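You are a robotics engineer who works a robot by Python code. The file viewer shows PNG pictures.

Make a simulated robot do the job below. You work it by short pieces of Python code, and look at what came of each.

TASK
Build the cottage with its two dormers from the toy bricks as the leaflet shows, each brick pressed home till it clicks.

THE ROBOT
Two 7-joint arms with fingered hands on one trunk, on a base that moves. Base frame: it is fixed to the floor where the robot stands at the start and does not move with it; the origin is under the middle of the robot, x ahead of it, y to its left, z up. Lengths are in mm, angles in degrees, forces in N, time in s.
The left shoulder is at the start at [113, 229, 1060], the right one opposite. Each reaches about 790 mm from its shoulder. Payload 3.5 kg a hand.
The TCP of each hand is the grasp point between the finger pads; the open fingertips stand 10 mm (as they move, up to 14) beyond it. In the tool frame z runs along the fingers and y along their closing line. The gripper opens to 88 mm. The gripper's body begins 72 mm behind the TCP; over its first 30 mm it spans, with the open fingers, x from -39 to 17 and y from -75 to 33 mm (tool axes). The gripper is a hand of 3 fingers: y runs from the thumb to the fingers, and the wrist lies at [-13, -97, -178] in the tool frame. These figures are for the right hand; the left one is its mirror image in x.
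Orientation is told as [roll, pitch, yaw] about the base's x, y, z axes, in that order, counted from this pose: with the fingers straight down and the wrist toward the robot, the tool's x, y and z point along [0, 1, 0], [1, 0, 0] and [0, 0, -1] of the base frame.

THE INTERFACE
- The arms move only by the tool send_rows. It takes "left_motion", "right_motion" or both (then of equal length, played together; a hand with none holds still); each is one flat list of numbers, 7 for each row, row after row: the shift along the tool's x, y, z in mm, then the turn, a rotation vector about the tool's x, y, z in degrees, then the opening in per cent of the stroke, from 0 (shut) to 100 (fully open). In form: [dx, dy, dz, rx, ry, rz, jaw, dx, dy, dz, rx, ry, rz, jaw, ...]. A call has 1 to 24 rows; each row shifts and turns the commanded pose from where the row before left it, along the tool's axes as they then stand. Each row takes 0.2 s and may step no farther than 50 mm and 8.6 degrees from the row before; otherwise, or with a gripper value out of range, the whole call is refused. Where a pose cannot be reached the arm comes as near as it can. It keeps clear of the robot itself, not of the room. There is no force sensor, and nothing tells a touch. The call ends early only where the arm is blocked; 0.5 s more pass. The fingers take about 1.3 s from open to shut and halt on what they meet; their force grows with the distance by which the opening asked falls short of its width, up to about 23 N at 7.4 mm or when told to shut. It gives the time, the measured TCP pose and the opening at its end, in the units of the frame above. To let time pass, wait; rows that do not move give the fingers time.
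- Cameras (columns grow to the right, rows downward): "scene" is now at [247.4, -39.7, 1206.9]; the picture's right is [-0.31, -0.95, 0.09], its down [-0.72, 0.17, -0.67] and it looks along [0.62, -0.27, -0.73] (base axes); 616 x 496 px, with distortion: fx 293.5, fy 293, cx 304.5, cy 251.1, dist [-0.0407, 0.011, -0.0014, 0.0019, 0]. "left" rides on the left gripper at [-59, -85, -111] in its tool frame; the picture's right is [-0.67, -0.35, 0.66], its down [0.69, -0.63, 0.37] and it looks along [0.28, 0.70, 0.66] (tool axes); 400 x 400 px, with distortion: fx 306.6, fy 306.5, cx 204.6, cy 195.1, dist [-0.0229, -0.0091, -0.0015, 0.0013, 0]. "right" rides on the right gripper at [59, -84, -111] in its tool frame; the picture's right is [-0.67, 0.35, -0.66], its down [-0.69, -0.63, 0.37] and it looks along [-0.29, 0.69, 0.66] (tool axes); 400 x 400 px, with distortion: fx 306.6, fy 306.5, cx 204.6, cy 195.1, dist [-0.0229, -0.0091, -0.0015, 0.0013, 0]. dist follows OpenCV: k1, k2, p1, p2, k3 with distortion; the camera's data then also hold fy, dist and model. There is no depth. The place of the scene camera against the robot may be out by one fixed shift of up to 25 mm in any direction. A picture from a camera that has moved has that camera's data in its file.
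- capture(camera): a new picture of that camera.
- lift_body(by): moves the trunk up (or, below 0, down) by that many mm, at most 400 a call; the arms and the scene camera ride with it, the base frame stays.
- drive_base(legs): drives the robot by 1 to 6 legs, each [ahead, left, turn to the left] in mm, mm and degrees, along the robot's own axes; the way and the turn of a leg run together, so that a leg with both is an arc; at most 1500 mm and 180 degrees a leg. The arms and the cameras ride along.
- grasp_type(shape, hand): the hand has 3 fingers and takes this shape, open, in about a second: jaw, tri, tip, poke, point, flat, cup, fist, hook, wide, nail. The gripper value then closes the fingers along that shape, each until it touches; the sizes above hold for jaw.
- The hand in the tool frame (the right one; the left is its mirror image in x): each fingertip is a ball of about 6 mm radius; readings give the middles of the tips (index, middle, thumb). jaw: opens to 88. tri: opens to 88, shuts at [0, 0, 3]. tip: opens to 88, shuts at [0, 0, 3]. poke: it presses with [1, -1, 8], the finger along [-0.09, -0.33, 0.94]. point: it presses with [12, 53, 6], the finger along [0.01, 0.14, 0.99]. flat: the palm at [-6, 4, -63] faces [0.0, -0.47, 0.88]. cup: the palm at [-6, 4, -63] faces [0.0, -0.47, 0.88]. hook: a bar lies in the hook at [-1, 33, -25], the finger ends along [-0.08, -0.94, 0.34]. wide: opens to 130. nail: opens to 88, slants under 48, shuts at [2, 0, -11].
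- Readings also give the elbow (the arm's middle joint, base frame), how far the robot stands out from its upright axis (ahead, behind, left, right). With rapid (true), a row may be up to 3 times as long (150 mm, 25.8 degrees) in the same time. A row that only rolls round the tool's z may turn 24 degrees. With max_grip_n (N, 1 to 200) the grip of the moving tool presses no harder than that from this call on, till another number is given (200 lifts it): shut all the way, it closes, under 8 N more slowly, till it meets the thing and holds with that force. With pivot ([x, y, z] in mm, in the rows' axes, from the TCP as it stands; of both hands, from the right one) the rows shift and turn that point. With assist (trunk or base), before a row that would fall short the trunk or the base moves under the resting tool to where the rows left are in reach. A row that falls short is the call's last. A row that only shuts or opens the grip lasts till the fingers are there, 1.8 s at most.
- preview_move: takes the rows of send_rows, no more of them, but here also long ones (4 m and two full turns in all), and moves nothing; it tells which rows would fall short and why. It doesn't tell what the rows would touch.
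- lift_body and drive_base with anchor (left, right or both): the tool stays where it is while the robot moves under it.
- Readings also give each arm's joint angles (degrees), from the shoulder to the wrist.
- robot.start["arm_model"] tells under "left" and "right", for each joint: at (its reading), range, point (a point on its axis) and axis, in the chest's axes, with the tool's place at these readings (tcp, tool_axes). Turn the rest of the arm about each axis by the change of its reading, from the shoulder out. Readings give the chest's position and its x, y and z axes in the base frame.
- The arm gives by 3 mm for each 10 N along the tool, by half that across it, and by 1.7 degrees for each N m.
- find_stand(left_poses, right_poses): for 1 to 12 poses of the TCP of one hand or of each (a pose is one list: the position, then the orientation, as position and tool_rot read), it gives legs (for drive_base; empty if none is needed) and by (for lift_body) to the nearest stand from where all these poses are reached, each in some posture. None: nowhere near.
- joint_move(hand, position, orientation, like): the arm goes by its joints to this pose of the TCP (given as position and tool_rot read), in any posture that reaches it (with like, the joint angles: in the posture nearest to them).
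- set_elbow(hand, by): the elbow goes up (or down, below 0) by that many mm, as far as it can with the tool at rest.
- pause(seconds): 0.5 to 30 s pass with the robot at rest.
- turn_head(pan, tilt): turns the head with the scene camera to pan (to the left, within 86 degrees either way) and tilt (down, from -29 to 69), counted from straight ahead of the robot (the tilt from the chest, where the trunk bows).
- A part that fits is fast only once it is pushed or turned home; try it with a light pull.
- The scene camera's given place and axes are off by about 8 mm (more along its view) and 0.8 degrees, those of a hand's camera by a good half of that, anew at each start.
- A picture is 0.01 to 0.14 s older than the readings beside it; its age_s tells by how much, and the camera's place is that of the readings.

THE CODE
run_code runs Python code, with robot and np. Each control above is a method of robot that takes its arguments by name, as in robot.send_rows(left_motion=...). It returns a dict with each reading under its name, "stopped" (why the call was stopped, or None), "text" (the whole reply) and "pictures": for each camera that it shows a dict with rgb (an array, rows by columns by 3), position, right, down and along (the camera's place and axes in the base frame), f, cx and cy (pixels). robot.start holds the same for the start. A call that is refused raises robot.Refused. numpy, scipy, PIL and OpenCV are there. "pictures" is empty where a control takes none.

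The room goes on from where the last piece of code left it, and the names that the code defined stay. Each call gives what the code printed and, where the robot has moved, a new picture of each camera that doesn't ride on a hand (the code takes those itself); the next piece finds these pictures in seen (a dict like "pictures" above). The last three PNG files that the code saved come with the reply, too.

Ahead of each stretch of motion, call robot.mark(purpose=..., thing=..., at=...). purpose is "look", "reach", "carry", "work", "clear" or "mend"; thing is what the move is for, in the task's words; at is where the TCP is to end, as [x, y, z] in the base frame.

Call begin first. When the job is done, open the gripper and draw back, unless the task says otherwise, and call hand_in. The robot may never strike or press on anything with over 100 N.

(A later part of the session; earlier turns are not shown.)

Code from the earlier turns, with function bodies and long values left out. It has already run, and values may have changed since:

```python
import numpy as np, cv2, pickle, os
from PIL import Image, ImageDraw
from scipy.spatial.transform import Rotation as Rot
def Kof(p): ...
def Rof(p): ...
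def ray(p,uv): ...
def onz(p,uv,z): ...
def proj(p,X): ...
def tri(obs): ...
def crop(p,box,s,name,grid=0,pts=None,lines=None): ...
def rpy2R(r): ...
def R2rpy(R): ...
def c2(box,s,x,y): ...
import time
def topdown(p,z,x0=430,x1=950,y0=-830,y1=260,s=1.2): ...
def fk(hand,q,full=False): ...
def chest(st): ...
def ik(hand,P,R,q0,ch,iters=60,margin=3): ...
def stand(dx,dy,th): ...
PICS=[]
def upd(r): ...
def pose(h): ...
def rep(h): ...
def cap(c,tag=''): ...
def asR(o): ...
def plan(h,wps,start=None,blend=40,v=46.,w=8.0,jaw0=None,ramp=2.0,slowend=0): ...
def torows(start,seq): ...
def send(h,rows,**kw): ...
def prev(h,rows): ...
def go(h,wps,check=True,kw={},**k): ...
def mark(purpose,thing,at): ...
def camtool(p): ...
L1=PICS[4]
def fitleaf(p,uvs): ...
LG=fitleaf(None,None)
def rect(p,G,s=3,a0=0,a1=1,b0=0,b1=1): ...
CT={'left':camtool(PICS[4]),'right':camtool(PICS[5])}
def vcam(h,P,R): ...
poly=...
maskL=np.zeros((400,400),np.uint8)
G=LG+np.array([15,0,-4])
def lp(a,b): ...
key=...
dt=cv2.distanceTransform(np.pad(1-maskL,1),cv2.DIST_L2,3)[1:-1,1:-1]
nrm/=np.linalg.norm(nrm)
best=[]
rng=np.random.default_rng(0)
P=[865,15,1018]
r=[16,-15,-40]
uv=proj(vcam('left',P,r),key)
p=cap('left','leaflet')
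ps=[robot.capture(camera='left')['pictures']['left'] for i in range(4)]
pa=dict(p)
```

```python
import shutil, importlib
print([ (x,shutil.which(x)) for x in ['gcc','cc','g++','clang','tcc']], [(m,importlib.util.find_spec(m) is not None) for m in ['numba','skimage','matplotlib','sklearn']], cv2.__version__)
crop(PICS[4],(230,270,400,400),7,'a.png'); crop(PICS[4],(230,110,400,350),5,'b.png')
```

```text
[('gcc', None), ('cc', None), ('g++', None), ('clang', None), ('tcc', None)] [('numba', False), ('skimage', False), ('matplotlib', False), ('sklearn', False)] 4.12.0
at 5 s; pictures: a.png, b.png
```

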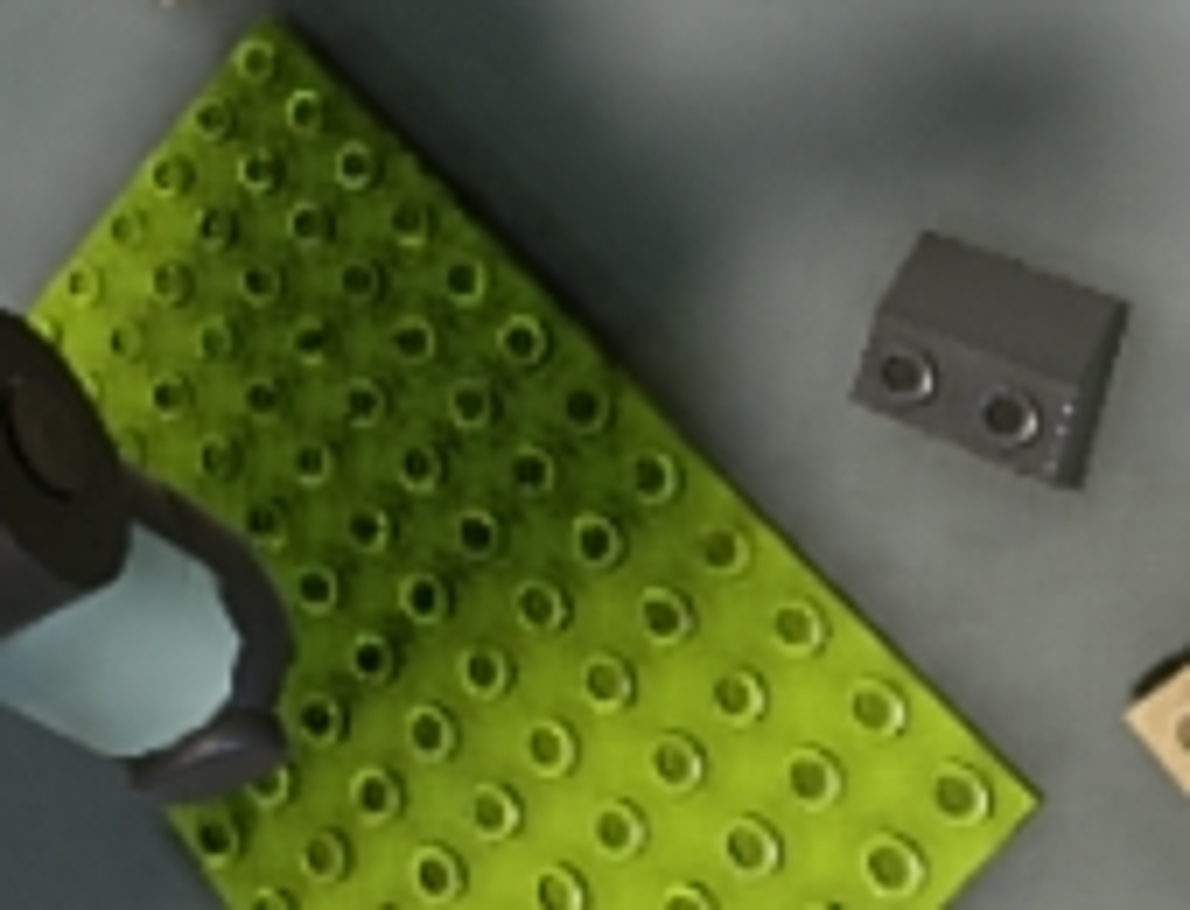

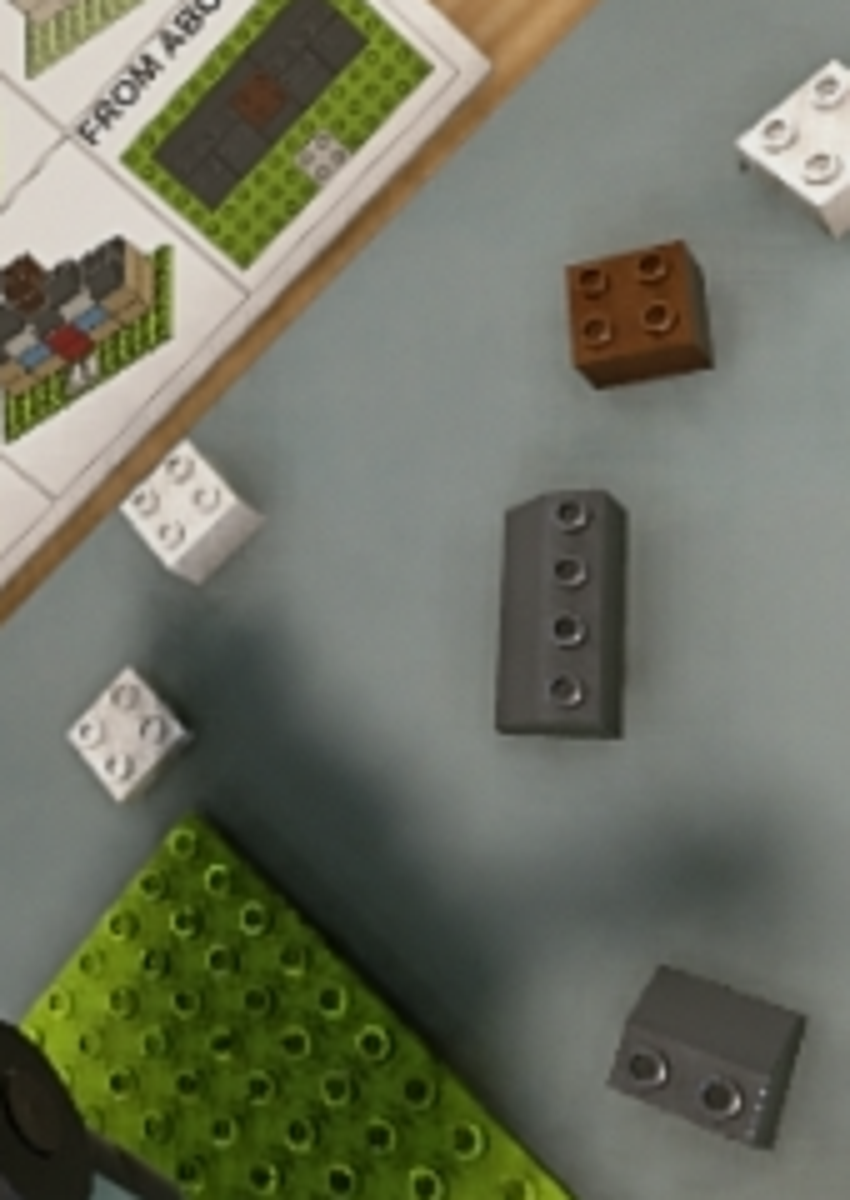

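```python
lib4 = r'''
DIM=dict(H=19.2,ro=4.7,ri=3.1,sh=4.5,lip=3.5,gap=0.2,ph=4.0,wp=3.2,hole=4.0)
def Tm(P,R=None):
    T=np.eye(4); T[:3,3]=P
    if R is not None: T[:3,:3]=R if np.ndim(R)==2 else Rot.from_euler('z',R,degrees=True).as_matrix()
    return T
inv=np.linalg.inv
def Tstr(T):
    e=Rot.from_matrix(T[:3,:3]).as_euler('xyz',degrees=True); return '[%.2f %.2f %.2f | %.2f %.2f %.2f]'%(*T[:3,3],*e)
def expT(x): return Tm(x[:3],Rot.from_rotvec(x[3:],degrees=True).as_matrix())
def logT(T): return np.r_[T[:3,3],Rot.from_matrix(T[:3,:3]).as_rotvec(degrees=True)]
def camT(p): return Tm(p['position'],Rof(p))
def setcam(p,T):
    q=dict(p); q['position']=T[:3,3].copy(); q['right'],q['down'],q['along']=T[:3,:3].T.copy(); return q
KIND=dict(b4=(4,2,'H',0),b2=(2,2,'H',0),s2=(2,2,'H',1),s4=(4,2,'H',1),s6=(6,2,'H',1),pl=(12,8,'ph',0),wp=(2,2,'wp',0))
def geom(kind):
    nx,ny,hk,sl=KIND[kind]; h=DIM[hk]; a=8*nx-DIM['gap']/2; b=8*ny-DIM['gap']/2
    N=[(0,0,1),(1,0,0),(-1,0,0),(0,1,0),(0,-1,0),(0,0,-1)]; D=[h,a,a,b,b,0]
    if sl:
        n=np.array([0,h-DIM['lip'],b]); n/=np.linalg.norm(n); N.append(n); D.append(n[2]*h)
    st=[(16*i-8*nx+8,16*j-8*ny+8) for i in range(nx) for j in range(1 if sl else ny)]
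    return np.array(N,float),np.array(D,float),np.array(st,float),(a,b,h)
def wire(kind,studs=True):
    N,D,st,(a,b,h)=geom(kind); sl=KIND[kind][3]
    pr=[(-b,0),(b,0),(b,DIM['lip']),(0,h),(-b,h)] if sl else [(-b,0),(b,0),(b,h),(-b,h)]
    Ls=[]
    for i,(y,z) in enumerate(pr):
        y2,z2=pr[(i+1)%len(pr)]
        for A,B in [((-a,y,z),(a,y,z)),((-a,y,z),(-a,y2,z2)),((a,y,z),(a,y2,z2))]: Ls.append(np.linspace(A,B,max(8,int(np.linalg.norm(np.subtract(A,B))/2))))
    if studs:
        t=np.linspace(0,2*np.pi,17)
        for x,y in st: Ls.append(np.c_[x+DIM['ro']*np.cos(t),y+DIM['ro']*np.sin(t),np.full(17,h+DIM['sh'])])
    return Ls
def xf(T,X): return np.asarray(X,float)@T[:3,:3].T+T[:3,3]
_RAYS={}
def rays(p,ss):
    H,W=p['rgb'].shape[:2]; k=(W,ss)
    if k not in _RAYS:
        u,v=np.meshgrid((np.arange(W*ss)+.5)/ss-.5,(np.arange(H*ss)+.5)/ss-.5)
        n=cv2.undistortPoints(np.stack([u,v],-1).reshape(-1,1,2),Kof(p),np.array(p['dist'],float)).reshape(H*ss,W*ss,2)
        _RAYS[k]=np.concatenate([n,np.ones((H*ss,W*ss,1))],-1).astype(np.float32)
    return _RAYS[k]
CUBE=np.array([(x,y,z) for x in(-1,1) for y in(-1,1) for z in(0,1)],float)
def obox(p,o,m=0):
    N,D,st,(a,b,h)=geom(o['kind']); X=xf(o['T'],CUBE*[a,b,h+DIM['sh']])
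    if (((X-p['position'])@np.array(p['along']))<20).any(): return None
    c=(X-p['position'])@Rof(p)
    if (np.hypot(c[:,0],c[:,1])/c[:,2]).min()>1.6: return None
    n=np.clip(c[:,:2]/c[:,2:],-1.5,1.5); uv=proj(p,np.c_[n,np.ones(8)]@Rof(p).T+p['position']); H,W=p['rgb'].shape[:2]
    b=[max(0,int(uv[:,0].min()-2-m)),max(0,int(uv[:,1].min()-2-m)),min(W,int(uv[:,0].max()+3+m)),min(H,int(uv[:,1].max()+3+m))]
    return b if b[2]>b[0]+2*m*0 and b[3]>b[1] else None
def render(p,objs,roi,ss=3):
    x0,y0,x1,y1=roi; RY=rays(p,ss)[y0*ss:y1*ss,x0*ss:x1*ss]; sh=RY.shape[:2]
    dep=np.full(sh,1e5,np.float32); oid=np.full(sh,-1,np.int16); part=np.zeros(sh,np.int8); Tc=camT(p)
    ro,ri,hs=DIM['ro'],DIM['ri'],DIM['sh']
    for k,o in enumerate(objs):
        b=obox(p,o)
        if b is None: continue
        xa,ya,xb,yb=max(b[0],x0)-x0,max(b[1],y0)-y0,min(b[2],x1)-x0,min(b[3],y1)-y0
        if xb<=xa or yb<=ya: continue
        sl=(slice(ya*ss,yb*ss),slice(xa*ss,xb*ss)); M=(inv(o['T'])@Tc).astype(np.float32); d=RY[sl]@M[:3,:3].T; c=M[:3,3]
        N,D,st,(a,bb,h)=geom(o['kind']); tn=np.zeros(d.shape[:2],np.float32); tf=np.full(d.shape[:2],1e5,np.float32); fc=np.zeros(d.shape[:2],np.int8)
        for i,(n,dd) in enumerate(zip(N.astype(np.float32),D)):
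            dn=d@n; dn[np.abs(dn)<1e-7]=1e-7; t=np.float32(dd-c@n)/dn; m=(dn<0)&(t>tn); tn[m]=t[m]; fc[m]=i; tf=np.where(dn>0,np.minimum(tf,t),tf)
        tn[tn>=tf]=1e5
        if c[2]>h+hs:
            dz=np.minimum(d[...,2],-1e-4); tt=(h+hs-c[2])/dz; tb=(h-c[2])/dz; A=d[...,0]**2+d[...,1]**2+1e-9
            mn=st.min(0); mx=st.max(0)
            for f in (0.1,0.5,0.9):
                tm=tt+(tb-tt)*f; px=c[0]+tm*d[...,0]; py=c[1]+tm*d[...,1]
                sx=np.clip(np.round((px-mn[0])/16)*16+mn[0],mn[0],mx[0]); sy=np.clip(np.round((py-mn[1])/16)*16+mn[1],mn[1],mx[1])
                ex=c[0]-sx; ey=c[1]-sy; tcl=-(ex*d[...,0]+ey*d[...,1])/A; r2=(ex+tcl*d[...,0])**2+(ey+tcl*d[...,1])**2
                hw=np.sqrt(np.maximum(ro*ro-r2,0)/A); t0=np.maximum(tcl-hw,tt); hit=(r2<ro*ro)&(t0<np.minimum(tcl+hw,tb))
                pt=np.where(tcl-hw>tt,7,8); hi=np.sqrt(np.maximum(ri*ri-r2,0)/A); inn=(r2<ri*ri)&(np.abs(tt-tcl)<hi)
                th=(h+hs-DIM['hole']-c[2])/dz
                t0=np.where(inn,np.minimum(tcl+hi,th-1e-2),t0); pt=np.where(inn,np.where(tcl+hi<th,9,10),pt)
                m=hit&(t0<tn); tn[m]=t0[m]; fc[m]=pt[m]
        m=tn<dep[sl]; dep[sl][m]=tn[m]; oid[sl][m]=k; part[sl][m]=fc[m]
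    return dep,oid,part,RY
def down(a,ss,sig):
    a=cv2.resize(a,(a.shape[1]//ss,a.shape[0]//ss),interpolation=cv2.INTER_AREA)
    return cv2.GaussianBlur(a,(0,0),sig) if sig>0 else a
def G2(a,s): return cv2.GaussianBlur(a.astype(np.float32),(0,0),s)
PSF={'left':.6,'right':.95,'scene':.6}
def synth(p,objs,roi,I,Wt,sig,ss,ssig=9):
    dep,oid,part,RY=render(p,objs,roi,ss); Tc=camT(p); h,w=I.shape[:2]; items=[]
    abg=down((oid<0).astype(np.float32),ss,sig)
    for k,o in enumerate(objs):
        m=oid==k
        if m.sum()<ss*ss*4: continue
        ys=np.where(m.any(1))[0]; xs=np.where(m.any(0))[0]; g=int(3*sig+2)
        ya,yb,xa,xb=max(0,ys[0]//ss-g),min(h,ys[-1]//ss+g+1),max(0,xs[0]//ss-g),min(w,xs[-1]//ss+g+1)
        sl=(slice(ya*ss,yb*ss),slice(xa*ss,xb*ss)); m=m[sl]; pt=part[sl][m]
        X=xf(inv(o['T'])@Tc,RY[sl][m]*dep[sl][m][:,None]); N,D,st,(a,b,hh)=geom(o['kind']); mn=st.min(0); mx=st.max(0)
        e=X[:,:2]-np.clip(np.round((X[:,:2]-mn)/16)*16+mn,mn,mx); r=np.hypot(*e.T)+1e-6; cs,sn=(e/r[:,None]).T; ao=np.exp(-np.maximum(r-DIM['ro'],0)/2.)
        fs=[pt==i for i in range(11)]+[(pt==0)*ao,(pt==0)*ao*cs,(pt==0)*ao*sn,(pt==7)*cs,(pt==7)*sn,(pt==9)*cs,(pt==9)*sn,((pt>0)&(pt<5))*(X[:,2]/hh-.5)]
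        F=[]
        for f in fs:
            if np.abs(f).sum()<1: continue
            A=np.zeros(m.shape,np.float32); A[m]=f; F.append(down(A,ss,sig))
        items.append([k,(slice(ya,yb),slice(xa,xb)),np.stack(F,-1),down(m.astype(np.float32),ss,sig),None,np.ones((yb-ya,xb-xa,1),np.float32)])
    wb=(abg>.97)*Wt; s0=2+sig
    num=G2(I*wb[...,None],s0)+1e-3*G2(I*wb[...,None],4*s0); den=G2(wb,s0)+1e-3*G2(wb,4*s0)+1e-9
    B=(num+1e-9*110)/den[...,None]; base=abg[...,None]*B; parts={}
    for it in items:
        k,sl,F,al,_,S=it; ww=Wt[sl]*al; c=(I[sl]*(ww**2)[...,None]).sum((0,1))/((ww**2).sum()+1e-6); parts[k]=al[...,None]*c; base[sl]+=parts[k]
    pred=base; Wr=Wt.copy()
    for rep_ in range(3):
        for it in items:
            k,sl,F,al,_,S=it; tgt=I[sl]-(pred[sl]-parts[k]); ww=Wr[sl]*(al>.03)
            A=(F*S).reshape(-1,F.shape[2]); wv=ww.ravel(); y=tgt.reshape(-1,3); a1=(al[...,None]*S).reshape(-1,1)
            c0=(a1*wv[:,None]).T@y/((a1*a1*wv[:,None]).sum()+1e-6); Aw=A*wv[:,None]
            c=np.linalg.solve(Aw.T@A+.05*np.eye(A.shape[1]),Aw.T@(y-a1@c0)); base=al[...,None]*c0[0]+F@c
            if rep_<2:
                w2=ww*al**4; n_=G2((tgt*base).sum(-1)*w2,ssig); d_=G2((base*base).sum(-1)*w2,ssig); e_=.02*d_.max()+1e-6
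                S=np.clip((n_+e_)/(d_+e_),.2,3)[...,None]; it[5]=S
            new=(base*S).astype(np.float32); pred[sl]+=new-parts[k]; parts[k]=new
        rr=np.linalg.norm(I-pred,axis=-1); Wr=Wt/(1+(rr/45)**2)
    d1=dep[ss//2::ss,ss//2::ss]; o1=oid[ss//2::ss,ss//2::ss]; best=d1.copy(); own=o1.copy(); g=int(round(1+1.5*sig)); Dp=np.pad(d1,g,constant_values=1e5); Op=np.pad(o1,g,constant_values=-1)
    for dy in range(-g,g+1):
        for dx in range(-g,g+1):
            if dx*dx+dy*dy>g*g+1: continue
            D_=Dp[g+dy:g+dy+h,g+dx:g+dx+w]; O_=Op[g+dy:g+dy+h,g+dx:g+dx+w]; m=(D_<best)&(O_!=o1)&(D_<d1-1.5*(1+np.hypot(dx,dy))*d1/300); best[m]=D_[m]; own[m]=O_[m]
    return pred,own,best,RY[ss//2::ss,ss//2::ss]
def lin(p,objs,groups,mask,sig0,ss,roi=None):
    """normal equations for twists (group frame, mm/deg) of each group. groups: list of (indices, frame T)"""
    H,W=p['rgb'].shape[:2]
    if roi is None:
        bs=[obox(p,objs[i],8) for g in groups for i in g[0]]; bs=np.array([b for b in bs if b is not None])
        if not len(bs): return None
        roi=(bs[:,0].min(),bs[:,1].min(),bs[:,2].max(),bs[:,3].max())
    x0,y0,x1,y1=roi; I=p['rgb'].astype(np.float32); Wt=np.ones((H,W),np.float32) if mask is None else 1-mask.astype(np.float32)
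    if sig0>0: I=G2(I,sig0); Wt=(G2(Wt,sig0)>.93).astype(np.float32)
    I=I[y0:y1,x0:x1]; Wt=Wt[y0:y1,x0:x1]; sig=float(np.hypot(PSF[p['cam']],sig0))
    pred,own,dep,RY=synth(p,objs,roi,I,Wt,sig,ss,ssig=8+2*sig0)
    gx=cv2.Sobel(pred,cv2.CV_32F,1,0,ksize=3)/8; gy=cv2.Sobel(pred,cv2.CV_32F,0,1,ksize=3)/8; res=I-pred; res=res-.8*G2(res*Wt[...,None],3+2*sig); out=[]; Tc=camT(p)
    for idx,Tg in groups:
        m=np.isin(own,idx)&(Wt>.5); m[[0,-1]]=0; m[:,[0,-1]]=0
        if m.sum()<20: out.append((np.zeros((6,6)),np.zeros(6),0,0)); continue
        n=RY[m]; z=dep[m]; Xc=n*z[:,None]; M=inv(Tc)@Tg; Rm=M[:3,:3]; rel=Xc-M[:3,3]
        V=np.concatenate([np.broadcast_to(Rm.T,(len(z),3,3)),np.radians(1)*np.cross(Rm.T[None],rel[:,None,:])],1)
        du=p['f']*(V[...,0]-n[:,:1]*V[...,2])/z[:,None]; dv=p['f']*(V[...,1]-n[:,1:2]*V[...,2])/z[:,None]
        J=-(gx[m][:,:,None]*du[:,None,:]+gy[m][:,:,None]*dv[:,None,:]); r=res[m]; rn=np.linalg.norm(r,axis=1); gm=np.sqrt((gx[m]**2+gy[m]**2).sum(1))
        s=max(4,np.median(rn)*1.5); sc2=s*s+(.35*sig*gm)**2; w=1/sc2/(1+rn**2/(4*sc2))
        Jw=J*w[:,None,None]; k_=1/(4*np.pi*sig*sig*3)
        out.append((k_*np.einsum('nci,ncj->ij',Jw,J),k_*np.einsum('nci,nc->i',Jw,r),float(np.median(rn)),int(m.sum())))
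    return out,(roi,I,pred,Wt)
FREE=np.array([30,30,30,10,10,10.]); FLAT=np.array([30,30,1e-3,1e-3,1e-3,20.])
def fit(views,objs,groups,sched=(3,3,2,2,1.2,1.2,.6,0,0,0),verbose=True):
    """views: [(p,mask)], groups: [dict(idx,T,sig)]; objs are moved in place"""
    acc=[np.zeros(6) for g in groups]
    for sg in sched:
        Hs=[np.zeros((6,6)) for g in groups]; bs=[np.zeros(6) for g in groups]; dbg=[]
        for p,mask in views:
            o=lin(p,objs,[(g['idx'],g['T']) for g in groups],mask,sg,2 if sg>.5 else 3)
            if o is None: continue
            dbg.append(o[1])
            for i,(H_,b_,md,n) in enumerate(o[0]): Hs[i]+=H_; bs[i]+=b_; groups[i]['md']=md; groups[i]['n']=n
        for i,g in enumerate(groups):
            Pi=np.diag(1/np.array(g['sig'],float)**2); dx=np.linalg.solve(Hs[i]+Pi,bs[i]-Pi@acc[i]); dx*=min(1,5/max(abs(dx).max(),1e-9)); acc[i]+=dx
            Dw=g['T']@expT(dx)@inv(g['T']); g['T']=Dw@g['T']; g['H']=Hs[i]; g['sd']=np.sqrt(np.diag(inv(Hs[i]+Pi))); g['last']=dx; g['acc']=acc[i]
            for j in g['idx']: objs[j]['T']=Dw@objs[j]['T']
    if verbose:
        for g in groups: print(g.get('name',objs[g['idx'][0]].get('name')),Tstr(g['T']),'moved',g['acc'],'sd',g['sd'],'last %.2f md %.1f n %d'%(abs(g['last']).max(),g.get('md',0),g.get('n',0)))
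    return dbg
def overlay(p,objs,name=None,box=None,s=None,mask=None,which=None,studs=True,gamma=1.):
    H,W=p['rgb'].shape[:2]
    if box is None:
        bs=[obox(p,objs[i],12) for i in (which if which is not None else range(len(objs)))]; bs=np.array([b for b in bs if b is not None]); box=(bs[:,0].min(),bs[:,1].min(),bs[:,2].max(),bs[:,3].max())
    x0,y0,x1,y1=box; s=s or min(8,800/max(x1-x0,y1-y0)); rgb=p['rgb'].copy()
    if gamma!=1: rgb=((rgb/255.)**gamma*255).astype(np.uint8)
    if mask is not None: rgb[(mask>0)&(cv2.erode(mask.astype(np.uint8),np.ones((3,3)))==0)]=(255,128,0)
    im=crop(rgb,box,s,None,grid=20); d=ImageDraw.Draw(im); dep,_,_,_=render(p,objs,(0,0,W,H),2); dep=cv2.dilate(dep,np.ones((3,3))); Ti=inv(camT(p))
    for o in objs:
        if obox(p,o) is None: continue
        for Lw in wire(o['kind'],studs):
            X=xf(o['T'],Lw); uv=proj(p,X); z=xf(Ti,X)[:,2]; ij=np.round((uv+.5)*2-.5).astype(int); ok=(ij>=0).all(1)&(ij[:,0]<2*W)&(ij[:,1]<2*H)
            ok[ok]=z[ok]<dep[ij[ok,1],ij[ok,0]]+1.
            for u,v in uv[ok]:
                a,b=(u-x0+.5)*s,(v-y0+.5)*s; d.rectangle([a-.5,b-.5,a+.5,b+.5],fill=(255,0,255))
    if name: im.save(name)
    return im
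def hcat(ims,name):
    W=sum(i.width for i in ims); H=max(i.height for i in ims); o=Image.new('RGB',(W,H)); x=0
    for i in ims: o.paste(i,(x,0)); x+=i.width
    o.save(name)
def showdbg(d,name,s=None):
    roi,I,pred,Wt=d; a=np.concatenate([I*(.5+.5*Wt[...,None]),pred],1); s=s or min(6,1300/a.shape[1])
    Image.fromarray(np.clip(a,0,255).astype(np.uint8)).resize((int(a.shape[1]*s),int(a.shape[0]*s)),Image.BICUBIC).save(name)
def pmask(polys,dil=0,shape=(400,400)):
    m=np.zeros(shape,np.uint8)
    for q in polys: cv2.fillPoly(m,[np.round(np.array(q)).astype(np.int32)],1)
    return cv2.dilate(m,np.ones((2*dil+1,2*dil+1),np.uint8)) if dil else m
'''
open('lib4.py','w').write(lib4); exec(lib4)
t=time.time()
pl=[dict(name='plate',kind='pl',T=Tm([695.7,0.9,833],12.6))]
g=[dict(idx=[0],T=pl[0]['T'].copy(),sig=FREE)]
d=fit([(PICS[1],None)],pl,g,sched=(1,1,.6,0,0,0)); print(time.time()-t)
showdbg(d[0],'a.png'); overlay(PICS[1],pl,'b.png')
```

```text
plate [694.69 0.74 836.26 | 0.12 -0.07 12.52] moved [-1.01  0.07  3.26  0.12 -0.07 -0.08] sd [0.51 0.09 0.66 0.21 0.17 0.08] last 0.08 md 9.8 n 8049
0.8856537342071533
at 5 s; pictures: a.png, b.png
```

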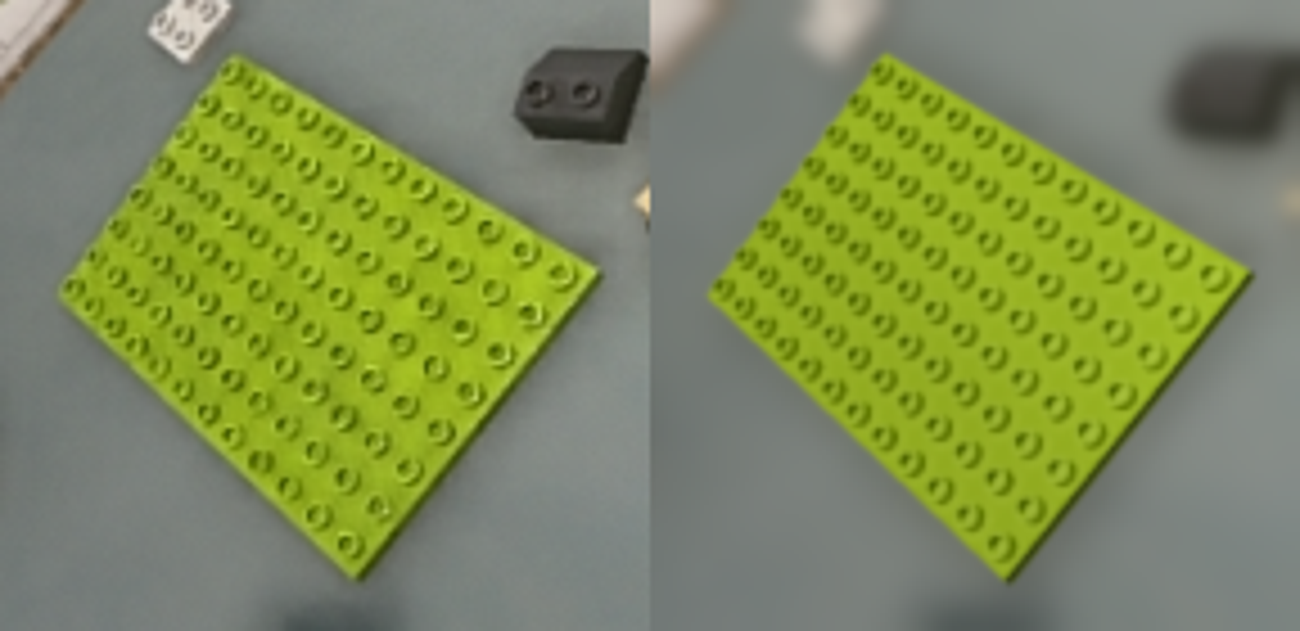

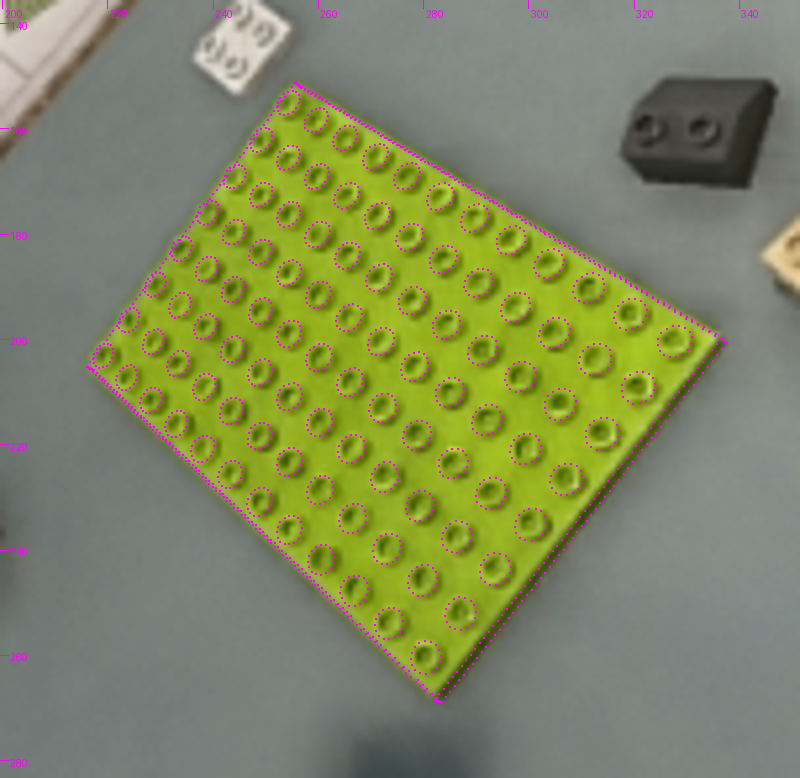

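```python
lib5 = r'''
def Ad(T):
    R=T[:3,:3]; t=T[:3,3]; tx=np.array([[0,-t[2],t[1]],[t[2],0,-t[0]],[-t[1],t[0],0]]); A=np.zeros((6,6)); A[:3,:3]=R; A[3:,3:]=R; A[:3,3:]=tx@R*np.radians(1); return A
MNT={c:np.eye(4) for c in ['left','right','scene']}
def cal(p): return setcam(p,camT(p)@MNT[p['cam']])
def bundle(views,objs,sched,psig=(.6,.1),fixm=()):
    """views: list of dict(p,mask,idx,dT). all objs lie flat at common z."""
    cams=['left','right','scene']; nv=len(views); no=len(objs); n=18+6*nv+3*no+1
    for sg in sched:
        A=np.zeros((n,n)); b=np.zeros(n)
        for ci,c in enumerate(cams):
            s=np.array([4.5]*3+[.5]*3) if c!='scene' else np.array([20]*3+[1]*3)
            if c in fixm: A[6*ci:6*ci+6,6*ci:6*ci+6]+=np.eye(6)*1e8; continue
            A[6*ci:6*ci+6,6*ci:6*ci+6]+=np.diag(1/s**2); b[6*ci:6*ci+6]-=logT(MNT[c])/s**2
        for vi,v in enumerate(views):
            c=v['p']['cam']; ci=cams.index(c); o=18+6*vi; ps=v.get('psig',psig); s=np.array([ps[0]]*3+[ps[1]]*3); A[o:o+6,o:o+6]+=np.diag(1/s**2); b[o:o+6]-=logT(v['dT'])/s**2
            Tc=camT(v['p'])@MNT[c]@v['dT']; q=setcam(v['p'],Tc); idx=[j for j in v['idx'] if obox(q,objs[j]) is not None]
            out=lin(q,objs,[([j],objs[j]['T']) for j in idx],v['mask'],sg,2 if sg>.5 else 3)
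            for j,(H,bb,md,nn) in zip(idx,out[0]):
                J=np.zeros((6,n)); M=-Ad(inv(objs[j]['T'])@Tc); J[:,6*ci:6*ci+6]=M; J[:,o:o+6]=M; k=18+6*nv+3*j; J[0,k]=J[1,k+1]=J[5,k+2]=J[2,-1]=1
                A+=J.T@H@J; b+=J.T@bb
        A[np.arange(18+6*nv,n),np.arange(18+6*nv,n)]+=1e-2
        dx=np.linalg.solve(A,b); dx*=min(1,6/abs(dx).max())
        for ci,c in enumerate(cams): MNT[c]=MNT[c]@expT(dx[6*ci:6*ci+6])
        for vi,v in enumerate(views): v['dT']=v['dT']@expT(dx[18+6*vi:24+6*vi])
        for j,ob in enumerate(objs): k=18+6*nv+3*j; ob['T']=ob['T']@expT(np.array([dx[k],dx[k+1],dx[-1],0,0,dx[k+2]]))
    sd=np.sqrt(np.diag(inv(A))); print('last step',abs(dx).max(),'z',objs[0]['T'][2,3],sd[-1])
    for ci,c in enumerate(cams): print(c,logT(MNT[c]),sd[6*ci:6*ci+6])
    for v in views: print(v['p']['id'],v['p']['cam'],logT(v['dT']))
def vq(v): return setcam(v['p'],camT(v['p'])@MNT[v['p']['cam']]@v['dT'])
'''
open('lib5.py','w').write(lib5); exec(lib5)
maskL=pmask([np.array([(0,380),(190,330),(240,325),(490,440),(490,490),(440,545),(300,540),(430,680),(480,740),(600,780),(690,880),(685,960),(620,970),(300,830),(100,720),(0,880)])/2.5],3)
maskR=pmask([np.array([(1000,360),(830,320),(780,330),(530,440),(535,490),(585,535),(700,530),(590,680),(545,740),(420,790),(335,900),(340,955),(390,975),(700,840),(930,720),(1000,810)])/2.5],3)
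Tpl=pl[0]['T'].copy(); Tpl=Tm([695,0.8,835],12.55)
for i in [0,3]:
    p=PICS[i]; q=dict(p); q['position']=p['position']+np.array([3,20,23+1.]); o=[dict(name='plate',kind='pl',T=Tpl.copy())]
    g=[dict(idx=[0],T=Tpl.copy(),sig=FREE)]; fit([(q,None)],o,g,sched=(3,3,2,2,1,1,.6,0,0,0))
    M=inv(camT(p))@Tpl@inv(o[0]['T'])@camT(q); print(logT(M))
MNT['scene']=M
```

```text
plate [690.22 -0.50 841.21 | 1.27 0.92 11.80] moved [-4.96 -0.2   6.21  1.27  0.92 -0.76] sd [1.   0.2  0.86 0.22 0.17 0.11] last 0.32 md 13.9 n 5524
[-20.52  -2.46 -12.64   1.49   0.05  -0.89]
plate [691.40 1.10 846.09 | 1.11 0.77 11.80] moved [-3.46  1.3  11.06  1.11  0.75 -0.77] sd [0.34 0.15 0.53 0.21 0.15 0.07] last 0.53 md 15.2 n 13995
[-21.08  -4.64 -13.05   1.28  -0.01  -0.87]
at 5 s; pictures: none, as the robot has not moved
```

```python
q=cal(PICS[3]); ZT=835
seed=dict(tanA=('b4',(239,377),2),tanB=('b4',(327,273),55),tanC=('b4',(377,194),100),tanD=('b4',(470,249),40),tanE=('b4',(477,306),80),tanF=('b4',(548,297),-35),redA=('b4',(372,264),-65),redB=('b4',(399,233),-20),blueR=('b4',(503,226),20),
 s2A=('s2',(229,323),-55-90),s2C=('s2',(43,255),25-90),s2D=('s2',(426,214),140-90),s2E=('s2',(511,258),130-90),s4=('s4',(247,262),50-90),s6=('s6',(456,195),190-90),brA=('b2',(281,233),-35),brB=('b2',(460,215),-35),whA=('b2',(202,224),0),whB=('b2',(315,229),0),whP=('wp',(166,251),0))
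objs=[dict(name='plate',kind='pl',T=Tpl.copy())]
for k,(kind,uv,yaw) in seed.items():
    X=onz(q,uv,ZT+(20 if kind!='wp' else 4))[0]; objs.append(dict(name=k,kind=kind,T=Tm([X[0],X[1],ZT],yaw)))
q0=cal(PICS[0])
for k,kind,uv,yaw in [('blueL','b4',(117,301),10),('s2B','s2',(110,208),30)]:
    X=onz(q0,uv,ZT+20)[0]; objs.append(dict(name=k,kind=kind,T=Tm([X[0],X[1],ZT],yaw)))
OI={o['name']:i for i,o in enumerate(objs)}
t=time.time()
gs=[dict(idx=[i],T=objs[i]['T'].copy(),sig=FLAT*[1,1,1,1,1,3]) for i in range(1,len(objs))]
fit([(q,None),(q0,None)],objs,gs,sched=(2,2,2,1.5,1.5,1,1,1,.6,.6,.6,.6)); print(time.time()-t)
overlay(q,objs,'a.png',box=(0,190,300,430),s=4.3,gamma=.7); overlay(q,objs,'b.png',box=(290,170,580,340),s=4.5,gamma=.7)
```

```text
tanA [587.38 -121.32 835.00 | 0.00 0.00 3.57] moved [-3.55  0.39 -0.    0.    0.    1.57] sd [0.15 0.13 0.   0.   0.   0.4 ] last 0.07 md 14.1 n 959
tanB [718.28 -283.67 835.00 | 0.00 0.00 46.45] moved [-1.88  1.22 -0.    0.    0.   -8.55] sd [0.25 0.28 0.   0.   0.   0.83] last 0.05 md 9.1 n 705
tanC [905.48 -467.21 835.00 | 0.00 -0.00 88.22] moved [  4.4    2.81  -0.     0.    -0.   -11.78] sd [0.73 0.75 0.   0.   0.   2.14] last 0.09 md 7.3 n 464
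tanD [710.85 -568.66 835.00 | -0.00 -0.00 42.17] moved [-0.33  6.11 -0.   -0.   -0.    2.17] sd [0.31 0.51 0.   0.   0.   1.36] last 0.04 md 8.1 n 597
tanE [601.72 -494.23 835.00 | 0.00 -0.00 79.06] moved [ 0.68  1.79 -0.    0.   -0.   -0.94] sd [0.37 0.4  0.   0.   0.   1.07] last 0.08 md 7.0 n 752
tanF [586.21 -637.04 835.00 | 0.00 0.00 -37.88] moved [ 0.3  -0.66 -0.    0.    0.   -2.88] sd [0.39 0.22 0.   0.   0.   0.61] last 0.17 md 7.8 n 630
redA [719.96 -365.75 835.00 | -0.00 0.00 -66.33] moved [-1.15 -1.8  -0.   -0.    0.   -1.33] sd [0.34 0.21 0.   0.   0.   0.62] last 0.02 md 9.5 n 593
redB [782.68 -453.28 835.00 | 0.00 0.00 -23.09] moved [-1.39  1.55 -0.    0.    0.   -3.09] sd [0.53 0.28 0.   0.   0.   0.8 ] last 0.02 md 9.5 n 458
blueR [755.73 -696.88 835.00 | -0.00 0.00 17.92] moved [-1.78  2.02 -0.   -0.    0.   -2.08] sd [0.39 0.62 0.   0.   0.   1.73] last 0.10 md 6.0 n 516
s2A [669.35 -119.72 835.00 | 0.00 0.00 -144.80] moved [-2.27  1.46 -0.    0.    0.    0.2 ] sd [0.24 0.21 0.   0.   0.   1.17] last 0.07 md 7.7 n 412
s2C [854.15 146.75 835.00 | 0.00 0.00 -53.71] moved [-1.26  5.45 -0.    0.    0.   11.29] sd [0.74 0.6  0.   0.   0.   3.05] last 0.29 md 16.9 n 387
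s2D [825.97 -548.23 835.00 | 0.00 -0.00 19.04] moved [ -0.63  -1.38  -0.     0.    -0.   -30.96] sd [0.39 0.57 0.   0.   0.   2.52] last 0.20 md 4.5 n 303
s2E [675.67 -645.20 835.00 | 0.00 0.00 59.53] moved [-4.72 -1.79 -0.    0.    0.   19.53] sd [0.34 0.47 0.   0.   0.   1.9 ] last 0.24 md 6.4 n 360
s4 [775.32 -159.57 835.00 | 0.00 -0.00 -40.97] moved [ 1.8   4.95 -0.    0.   -0.   -0.97] sd [0.33 0.21 0.   0.   0.   0.63] last 0.21 md 6.4 n 520
s6 [875.88 -669.57 835.00 | 0.00 -0.00 99.22] moved [-5.92 -0.17 -0.    0.   -0.   -0.78] sd [0.57 0.36 0.   0.   0.   0.62] last 0.07 md 7.3 n 475
brA [824.94 -231.53 835.00 | -0.00 0.00 -35.77] moved [-2.46  0.06 -0.   -0.    0.   -0.77] sd [0.41 0.31 0.   0.   0.   1.63] last 0.02 md 7.9 n 354
brB [806.11 -621.93 835.00 | -0.00 0.00 -38.91] moved [-2.24 -0.58 -0.   -0.    0.   -3.91] sd [0.66 0.4  0.   0.   0.   1.95] last 0.12 md 5.2 n 291
whA [880.45 -96.72 835.00 | -0.00 -0.00 2.42] moved [ 3.01  2.19 -0.   -0.   -0.    2.42] sd [0.73 0.4  0.   0.   0.   2.39] last 0.20 md 11.4 n 350
whB [824.14 -295.73 835.00 | -0.00 -0.00 -2.17] moved [-1.23  1.96 -0.   -0.   -0.   -2.17] sd [0.61 0.42 0.   0.   0.   2.18] last 0.07 md 9.3 n 347
whP [839.74 -34.53 835.00 | -0.00 -0.00 7.91] moved [ 1.94  0.01 -0.   -0.   -0.    7.91] sd [0.53 0.35 0.   0.   0.   2.16] last 0.11 md 10.8 n 258
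blueL [532.71 132.76 835.00 | -0.00 0.00 12.20] moved [ 0.33  0.43 -0.   -0.    0.    2.2 ] sd [0.26 0.16 0.   0.   0.   0.51] last 0.02 md 9.4 n 1558
s2B [750.52 170.35 835.00 | 0.00 -0.00 41.94] moved [ 2.92  1.82 -0.    0.   -0.   11.94] sd [0.24 0.2  0.   0.   0.   0.89] last 0.10 md 5.3 n 561
17.147428035736084
at 5 s; pictures: a.png, b.png
```

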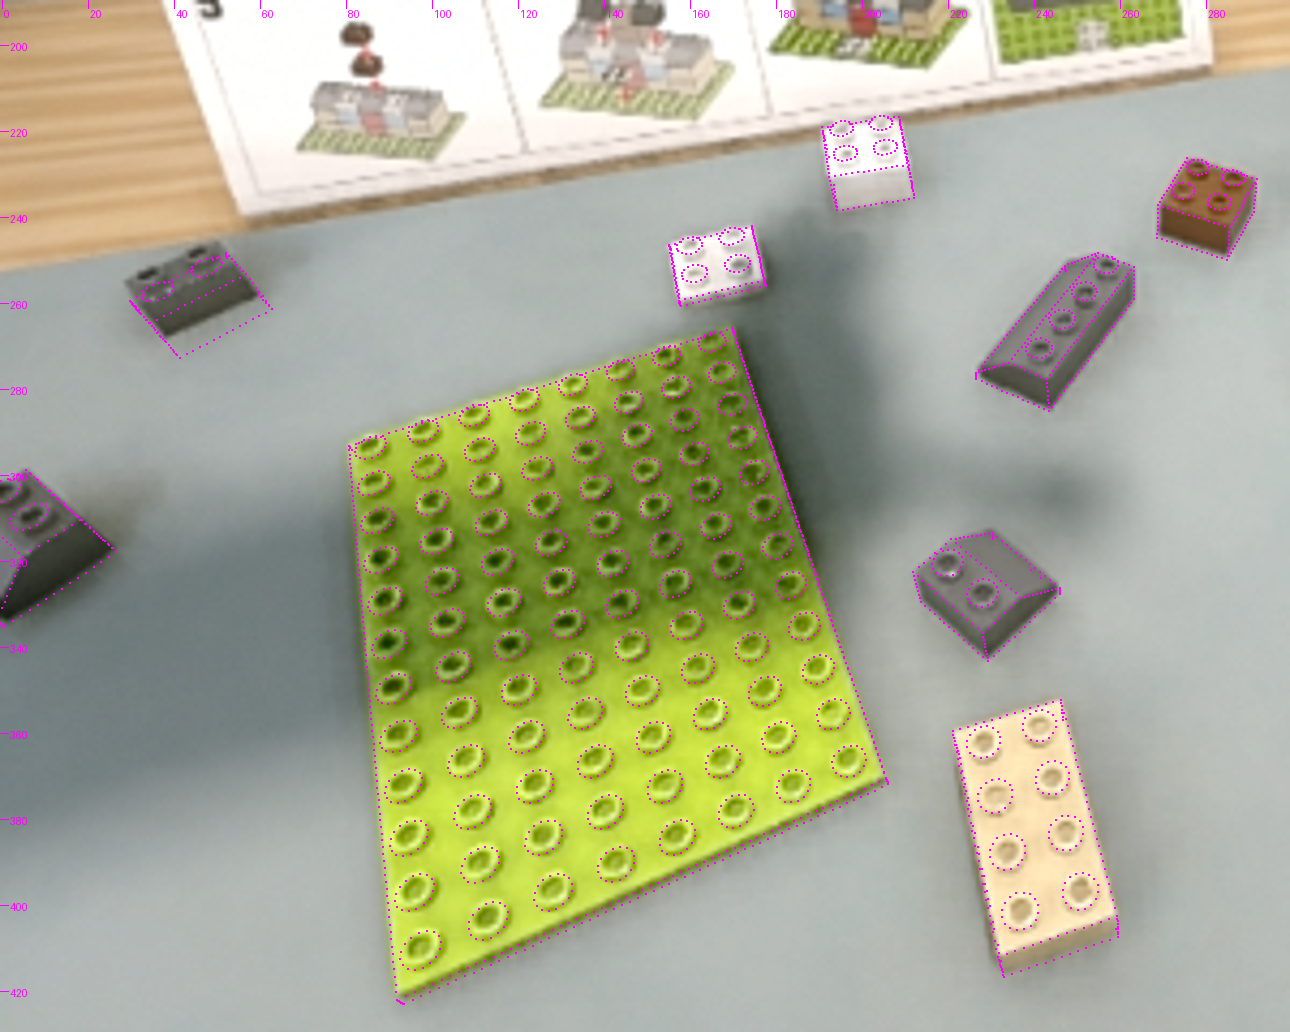

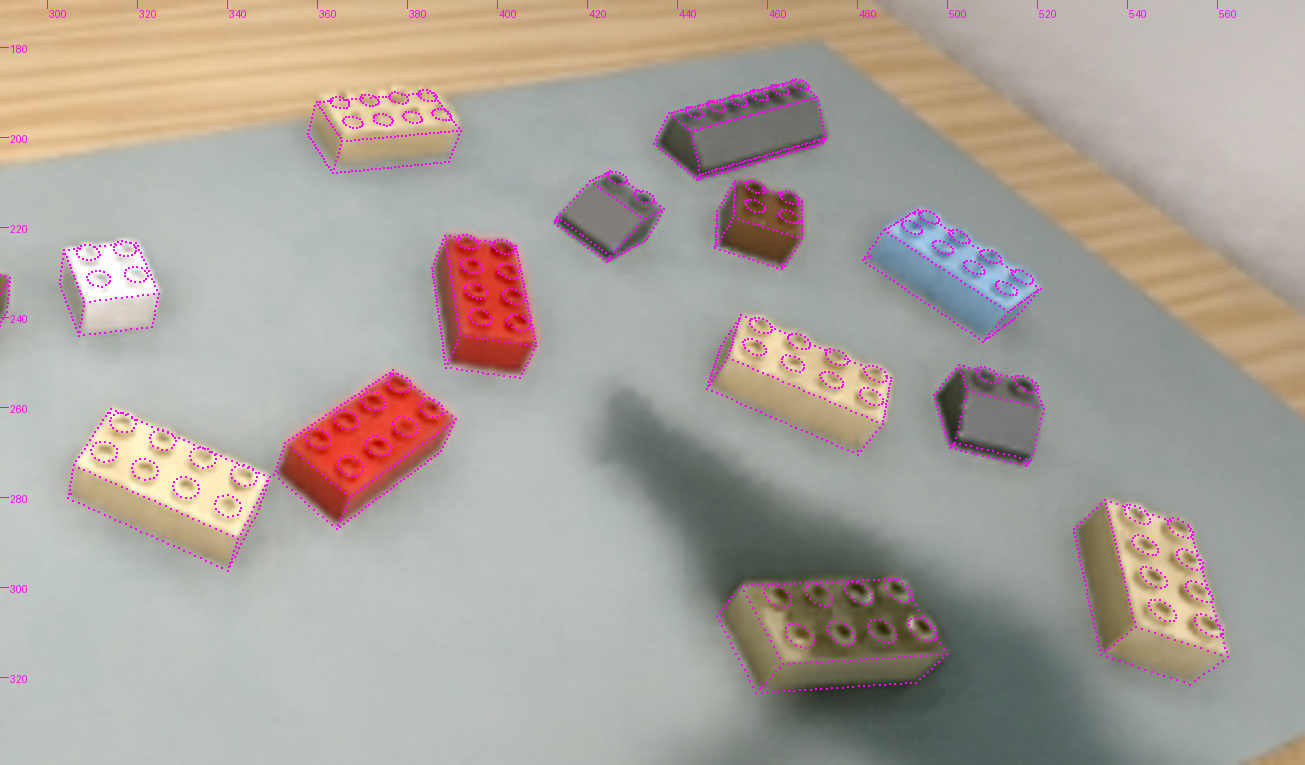

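```python
i=OI['s2C']; objs[i]['T']=Tm([866,151,ZT],-56)
fit([(q,None),(q0,None)],objs,[dict(idx=[i],T=objs[i]['T'].copy(),sig=FLAT)],sched=(1,1,1,.6,.6,.6))
DIM.update(sh=3.6,ph=3.2,hole=3.2)
allidx=list(range(len(objs)))
V=[dict(p=PICS[0],mask=None,idx=allidx,dT=np.eye(4)),dict(p=PICS[3],mask=None,idx=allidx,dT=np.eye(4)),dict(p=PICS[7],mask=None,idx=allidx,dT=np.eye(4)),
   dict(p=PICS[1],mask=maskL,idx=allidx,dT=np.eye(4)),dict(p=PICS[4],mask=maskL,idx=allidx,dT=np.eye(4)),dict(p=PICS[2],mask=maskR,idx=allidx,dT=np.eye(4)),dict(p=PICS[5],mask=maskR,idx=allidx,dT=np.eye(4))]
t=time.time(); bundle(V,objs,(3,3,2,2,1.5,1,1,1,.6,.6,.6,.6,.6)); print(time.time()-t)
for o in objs: print(o['name'],Tstr(o['T']))
overlay(vq(V[4]),objs,'a.png',box=(160,110,400,400),s=4,gamma=.7); overlay(vq(V[6]),objs,'b.png',box=(0,40,280,400),s=3.3,gamma=.7)
```

```text
s2C [864.22 151.73 835.00 | 0.00 0.00 -58.64] moved [-1.58 -1.11 -0.    0.    0.   -2.64] sd [0.48 0.33 0.   0.   0.   1.81] last 0.12 md 9.3 n 376
last step 0.9572258468666567 z 836.5693367791224 3.053720583964096
left [ 2.07 -0.53 -0.49  0.27  0.16 -0.02] [2.47 2.08 2.45 0.13 0.12 0.12]
right [-2.22 -2.43 -1.01 -0.3   0.3  -0.23] [2.51 2.08 2.44 0.13 0.13 0.12]
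scene [-17.87  -5.97 -14.27   1.25   0.37  -0.82] [1.96 2.51 2.52 0.08 0.11 0.11]
0 scene [ 0.03 -0.35 -0.01  0.03 -0.01  0.01]
3 scene [ 0.08  0.08  0.31 -0.    0.    0.01]
7 scene [-0.12  0.27 -0.31 -0.01  0.01 -0.02]
1 left [ 0.01 -0.47 -0.09  0.07  0.04 -0.03]
4 left [ 0.03  0.46  0.08 -0.06 -0.03  0.03]
2 right [ 0.28 -0.13  0.39 -0.03  0.11  0.06]
5 right [-0.32  0.09 -0.4   0.02 -0.1  -0.07]
39.407318115234375
plate [695.27 -4.73 836.57 | 0.00 0.00 12.22]
tanA [586.12 -126.57 836.57 | 0.00 0.00 3.23]
tanB [716.86 -290.35 836.57 | 0.00 0.00 46.44]
tanC [903.95 -475.41 836.57 | 0.00 -0.00 87.99]
tanD [708.51 -576.82 836.57 | -0.00 -0.00 41.80]
tanE [599.90 -502.15 836.57 | 0.00 -0.00 79.06]
tanF [583.64 -646.26 836.57 | 0.00 0.00 -37.89]
redA [718.48 -372.97 836.57 | -0.00 0.00 -66.64]
redB [781.17 -461.12 836.57 | 0.00 0.00 -23.09]
blueR [753.81 -707.38 836.57 | -0.00 0.00 17.89]
s2A [668.92 -125.74 836.57 | 0.00 0.00 -145.17]
s2C [862.53 144.00 836.57 | 0.00 0.00 -58.45]
s2D [824.37 -556.90 836.57 | 0.00 -0.00 18.95]
s2E [673.61 -655.01 836.57 | 0.00 0.00 58.94]
s4 [774.77 -166.10 836.57 | 0.00 -0.00 -41.47]
s6 [874.25 -679.55 836.57 | 0.00 -0.00 98.63]
brA [823.99 -238.50 836.57 | -0.00 0.00 -35.87]
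brB [804.24 -631.35 836.57 | -0.00 0.00 -39.46]
whA [878.71 -103.61 836.57 | -0.00 -0.00 2.65]
whB [822.97 -303.00 836.57 | -0.00 -0.00 -2.48]
whP [838.17 -41.47 836.57 | -0.00 -0.00 7.50]
blueL [532.72 126.92 836.57 | -0.00 0.00 11.81]
s2B [750.31 163.25 836.57 | 0.00 -0.00 41.96]
at 5 s; pictures: a.png, b.png
```

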